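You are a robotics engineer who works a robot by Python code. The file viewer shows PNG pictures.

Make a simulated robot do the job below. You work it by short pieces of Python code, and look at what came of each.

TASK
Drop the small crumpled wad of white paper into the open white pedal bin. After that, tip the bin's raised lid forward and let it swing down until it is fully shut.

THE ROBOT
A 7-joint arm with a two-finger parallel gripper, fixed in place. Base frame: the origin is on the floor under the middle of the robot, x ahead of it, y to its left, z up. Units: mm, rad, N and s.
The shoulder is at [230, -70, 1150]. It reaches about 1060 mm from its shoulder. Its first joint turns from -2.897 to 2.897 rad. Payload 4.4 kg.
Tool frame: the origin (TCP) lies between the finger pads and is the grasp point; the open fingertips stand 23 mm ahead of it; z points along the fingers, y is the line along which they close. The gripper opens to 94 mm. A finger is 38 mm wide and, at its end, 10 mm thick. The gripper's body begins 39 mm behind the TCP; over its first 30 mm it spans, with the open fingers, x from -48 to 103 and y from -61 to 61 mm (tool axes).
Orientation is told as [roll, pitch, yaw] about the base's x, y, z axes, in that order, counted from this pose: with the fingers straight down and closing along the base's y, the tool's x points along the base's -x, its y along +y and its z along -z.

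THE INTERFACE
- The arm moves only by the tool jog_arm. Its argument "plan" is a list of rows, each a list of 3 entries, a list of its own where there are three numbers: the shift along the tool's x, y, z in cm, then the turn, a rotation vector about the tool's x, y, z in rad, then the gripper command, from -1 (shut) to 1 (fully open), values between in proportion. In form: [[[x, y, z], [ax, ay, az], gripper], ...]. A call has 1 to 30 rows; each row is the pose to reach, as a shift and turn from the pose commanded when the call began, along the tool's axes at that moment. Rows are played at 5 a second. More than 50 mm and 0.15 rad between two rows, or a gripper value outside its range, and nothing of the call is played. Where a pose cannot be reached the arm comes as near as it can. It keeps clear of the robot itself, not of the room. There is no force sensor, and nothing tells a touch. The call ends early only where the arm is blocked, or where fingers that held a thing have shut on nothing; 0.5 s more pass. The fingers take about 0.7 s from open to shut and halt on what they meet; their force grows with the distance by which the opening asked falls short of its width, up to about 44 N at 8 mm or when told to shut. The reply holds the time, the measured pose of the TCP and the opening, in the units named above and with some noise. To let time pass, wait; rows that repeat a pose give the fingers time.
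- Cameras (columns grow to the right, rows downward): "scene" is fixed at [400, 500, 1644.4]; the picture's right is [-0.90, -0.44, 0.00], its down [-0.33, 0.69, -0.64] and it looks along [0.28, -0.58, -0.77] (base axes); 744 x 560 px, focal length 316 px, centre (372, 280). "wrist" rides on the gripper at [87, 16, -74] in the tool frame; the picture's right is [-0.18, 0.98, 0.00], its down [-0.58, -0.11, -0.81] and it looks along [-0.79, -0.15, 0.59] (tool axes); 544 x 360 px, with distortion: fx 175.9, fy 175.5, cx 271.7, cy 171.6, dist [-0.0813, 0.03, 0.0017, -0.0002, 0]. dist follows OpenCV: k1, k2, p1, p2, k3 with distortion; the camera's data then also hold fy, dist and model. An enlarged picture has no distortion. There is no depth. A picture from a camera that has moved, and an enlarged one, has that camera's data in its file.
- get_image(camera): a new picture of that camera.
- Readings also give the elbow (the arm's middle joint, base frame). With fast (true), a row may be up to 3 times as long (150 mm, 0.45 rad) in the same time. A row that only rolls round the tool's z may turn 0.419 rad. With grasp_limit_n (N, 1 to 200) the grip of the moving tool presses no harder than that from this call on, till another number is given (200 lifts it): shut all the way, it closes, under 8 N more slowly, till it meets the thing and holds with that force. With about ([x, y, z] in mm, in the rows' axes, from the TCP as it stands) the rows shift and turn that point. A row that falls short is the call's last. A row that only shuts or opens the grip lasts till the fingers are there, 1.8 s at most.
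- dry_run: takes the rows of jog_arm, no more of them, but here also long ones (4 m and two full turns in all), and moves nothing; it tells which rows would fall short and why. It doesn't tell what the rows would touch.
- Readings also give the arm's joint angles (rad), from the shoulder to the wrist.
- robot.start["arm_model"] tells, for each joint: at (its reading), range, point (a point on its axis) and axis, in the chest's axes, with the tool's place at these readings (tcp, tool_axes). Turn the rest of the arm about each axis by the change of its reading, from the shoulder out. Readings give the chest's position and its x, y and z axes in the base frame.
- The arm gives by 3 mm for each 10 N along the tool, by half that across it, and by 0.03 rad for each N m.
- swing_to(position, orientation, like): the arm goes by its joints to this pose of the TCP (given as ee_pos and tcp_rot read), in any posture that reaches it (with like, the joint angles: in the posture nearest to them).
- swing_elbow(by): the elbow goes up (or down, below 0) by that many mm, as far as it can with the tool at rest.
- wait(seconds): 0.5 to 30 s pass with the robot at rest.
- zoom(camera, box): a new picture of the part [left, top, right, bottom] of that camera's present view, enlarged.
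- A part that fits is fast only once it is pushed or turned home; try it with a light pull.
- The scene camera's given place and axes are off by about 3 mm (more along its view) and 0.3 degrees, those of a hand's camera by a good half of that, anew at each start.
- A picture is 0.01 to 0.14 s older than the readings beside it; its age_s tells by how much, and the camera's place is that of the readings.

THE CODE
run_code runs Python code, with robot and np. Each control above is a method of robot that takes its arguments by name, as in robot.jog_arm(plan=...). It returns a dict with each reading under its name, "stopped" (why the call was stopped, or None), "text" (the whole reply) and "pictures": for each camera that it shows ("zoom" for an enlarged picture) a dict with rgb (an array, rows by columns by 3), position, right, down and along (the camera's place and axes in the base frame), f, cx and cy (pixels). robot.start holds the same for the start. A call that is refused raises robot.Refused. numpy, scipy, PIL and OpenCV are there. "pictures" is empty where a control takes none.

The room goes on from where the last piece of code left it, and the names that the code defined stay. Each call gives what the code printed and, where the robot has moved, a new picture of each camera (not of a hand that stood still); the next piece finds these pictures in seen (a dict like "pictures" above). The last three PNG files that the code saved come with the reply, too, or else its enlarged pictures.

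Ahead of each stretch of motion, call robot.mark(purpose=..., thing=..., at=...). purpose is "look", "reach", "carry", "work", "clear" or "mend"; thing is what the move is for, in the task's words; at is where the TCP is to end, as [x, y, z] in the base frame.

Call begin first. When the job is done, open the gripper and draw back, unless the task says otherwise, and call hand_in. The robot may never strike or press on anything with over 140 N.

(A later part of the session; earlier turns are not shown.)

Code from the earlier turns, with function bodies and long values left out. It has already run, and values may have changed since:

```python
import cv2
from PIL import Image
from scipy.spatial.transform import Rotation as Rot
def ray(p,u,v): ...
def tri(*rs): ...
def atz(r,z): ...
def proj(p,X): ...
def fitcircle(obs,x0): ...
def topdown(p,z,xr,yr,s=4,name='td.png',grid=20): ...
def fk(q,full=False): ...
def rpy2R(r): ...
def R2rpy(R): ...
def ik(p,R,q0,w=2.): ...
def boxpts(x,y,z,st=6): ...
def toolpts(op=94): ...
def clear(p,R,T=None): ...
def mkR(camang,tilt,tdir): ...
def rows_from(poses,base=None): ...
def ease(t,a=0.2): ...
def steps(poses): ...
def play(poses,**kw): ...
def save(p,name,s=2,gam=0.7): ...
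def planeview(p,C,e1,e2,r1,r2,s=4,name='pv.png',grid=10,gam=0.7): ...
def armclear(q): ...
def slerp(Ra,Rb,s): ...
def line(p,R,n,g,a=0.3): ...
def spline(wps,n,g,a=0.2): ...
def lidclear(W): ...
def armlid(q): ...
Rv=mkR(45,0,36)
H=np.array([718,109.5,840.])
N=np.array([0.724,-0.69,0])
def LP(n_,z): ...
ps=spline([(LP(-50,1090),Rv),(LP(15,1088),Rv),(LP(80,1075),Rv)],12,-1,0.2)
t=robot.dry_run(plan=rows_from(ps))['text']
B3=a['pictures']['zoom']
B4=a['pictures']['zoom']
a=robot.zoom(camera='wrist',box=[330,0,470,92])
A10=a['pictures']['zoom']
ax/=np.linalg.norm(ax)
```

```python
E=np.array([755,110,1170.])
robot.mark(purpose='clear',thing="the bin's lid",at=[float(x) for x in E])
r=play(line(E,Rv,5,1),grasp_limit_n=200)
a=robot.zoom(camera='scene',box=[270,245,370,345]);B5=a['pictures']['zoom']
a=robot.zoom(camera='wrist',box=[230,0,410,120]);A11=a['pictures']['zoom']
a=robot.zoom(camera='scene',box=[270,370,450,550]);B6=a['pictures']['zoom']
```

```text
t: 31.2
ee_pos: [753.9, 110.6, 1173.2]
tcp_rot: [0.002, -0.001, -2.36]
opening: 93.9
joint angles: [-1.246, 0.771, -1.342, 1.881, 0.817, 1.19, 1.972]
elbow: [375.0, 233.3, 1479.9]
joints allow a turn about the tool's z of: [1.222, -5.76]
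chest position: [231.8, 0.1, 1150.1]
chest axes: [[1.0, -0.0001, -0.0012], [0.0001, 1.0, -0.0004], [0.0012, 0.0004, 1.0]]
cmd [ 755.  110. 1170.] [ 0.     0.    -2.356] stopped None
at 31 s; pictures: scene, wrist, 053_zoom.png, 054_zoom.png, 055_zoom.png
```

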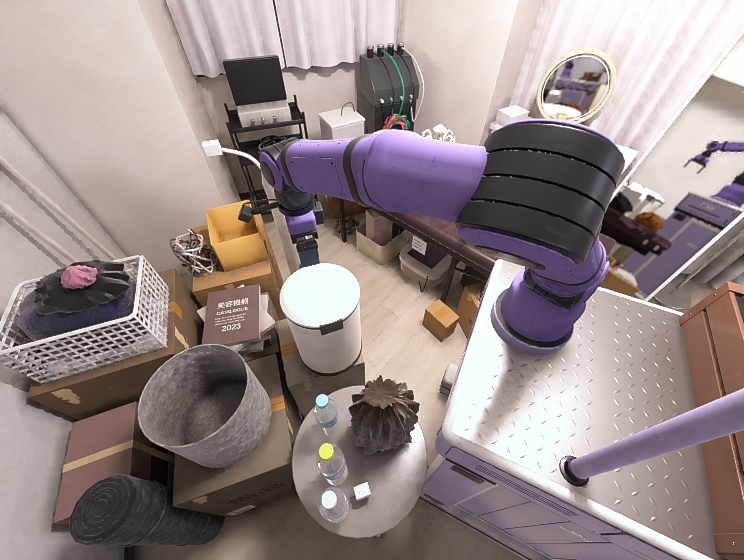

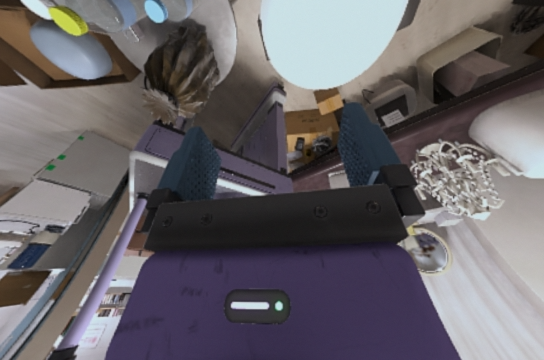

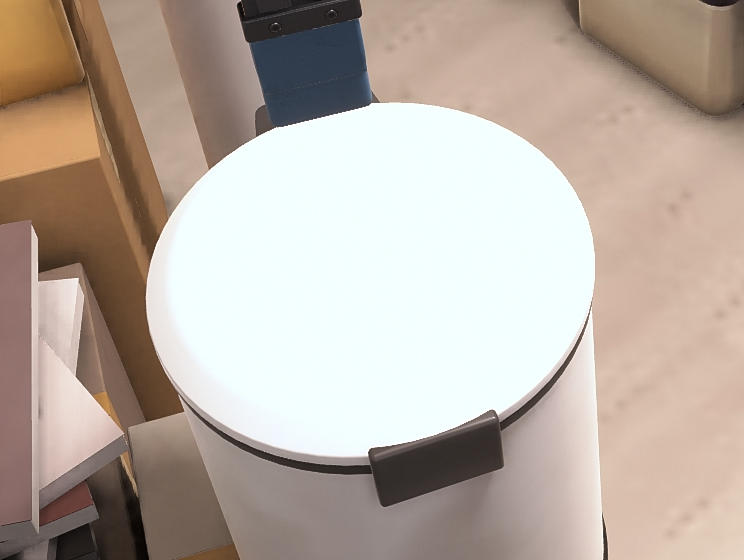

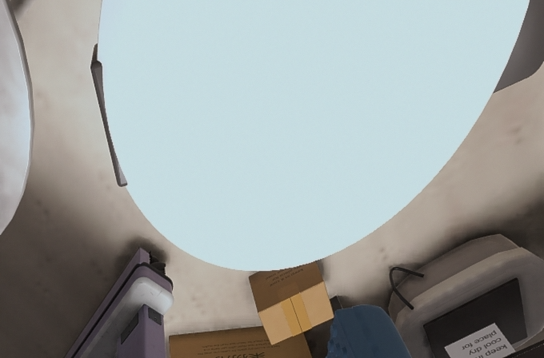

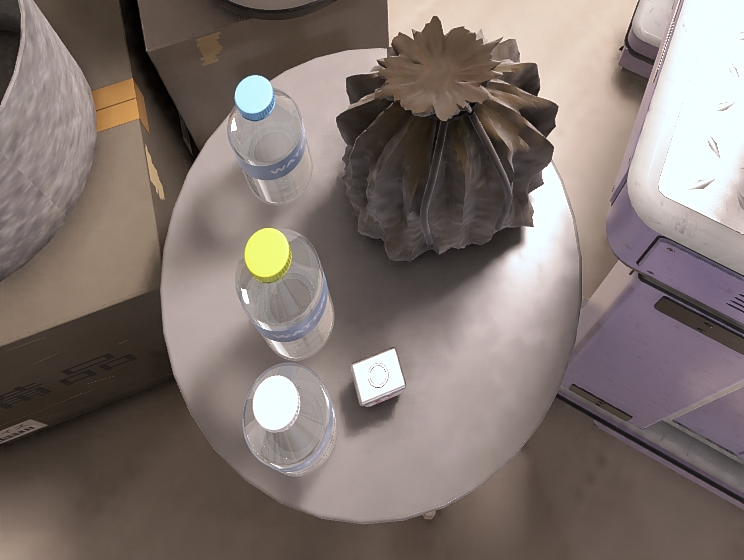

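```python
print(tri(ray(A10,320,118),ray(B4,368,86),ray(A11,535,68)))
print(tri(ray(A10,243,155),ray(A11,494,92)))
im=B5['rgb'].copy()
for t in np.linspace(0,2*np.pi,60):
    u,v=proj(B5,np.array([812+126*np.cos(t),23.5+126*np.sin(t),845]))[0];cv2.circle(im,(int(u),int(v)),2,(255,0,0),-1)
Image.fromarray(im).save('chk.png')
```

```text
(array([ 900.252, -105.662,  841.695]), [0.5841131871609311, 0.8701525883516614, 1.0839419347986292])
(array([878.897, -95.594, 839.797]), [1.0273065407027027, 1.0273065407026336])
at 31 s; pictures: chk.png
```

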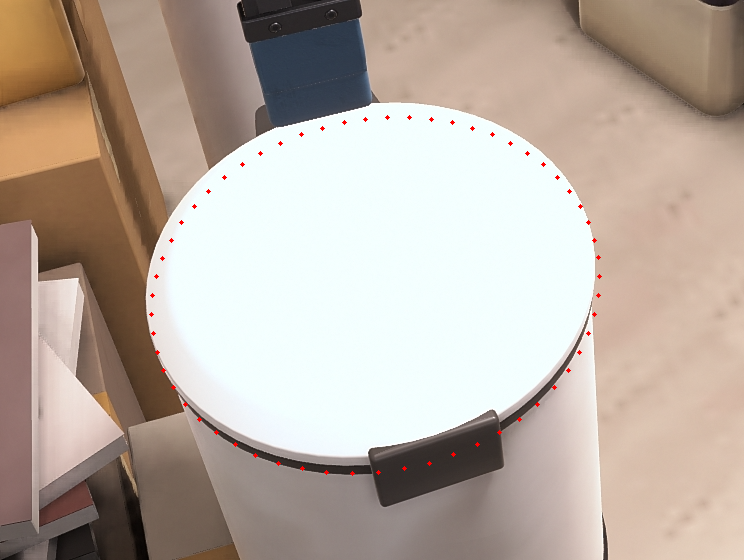

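Request:
hand_in()

```text
Handed in.
```

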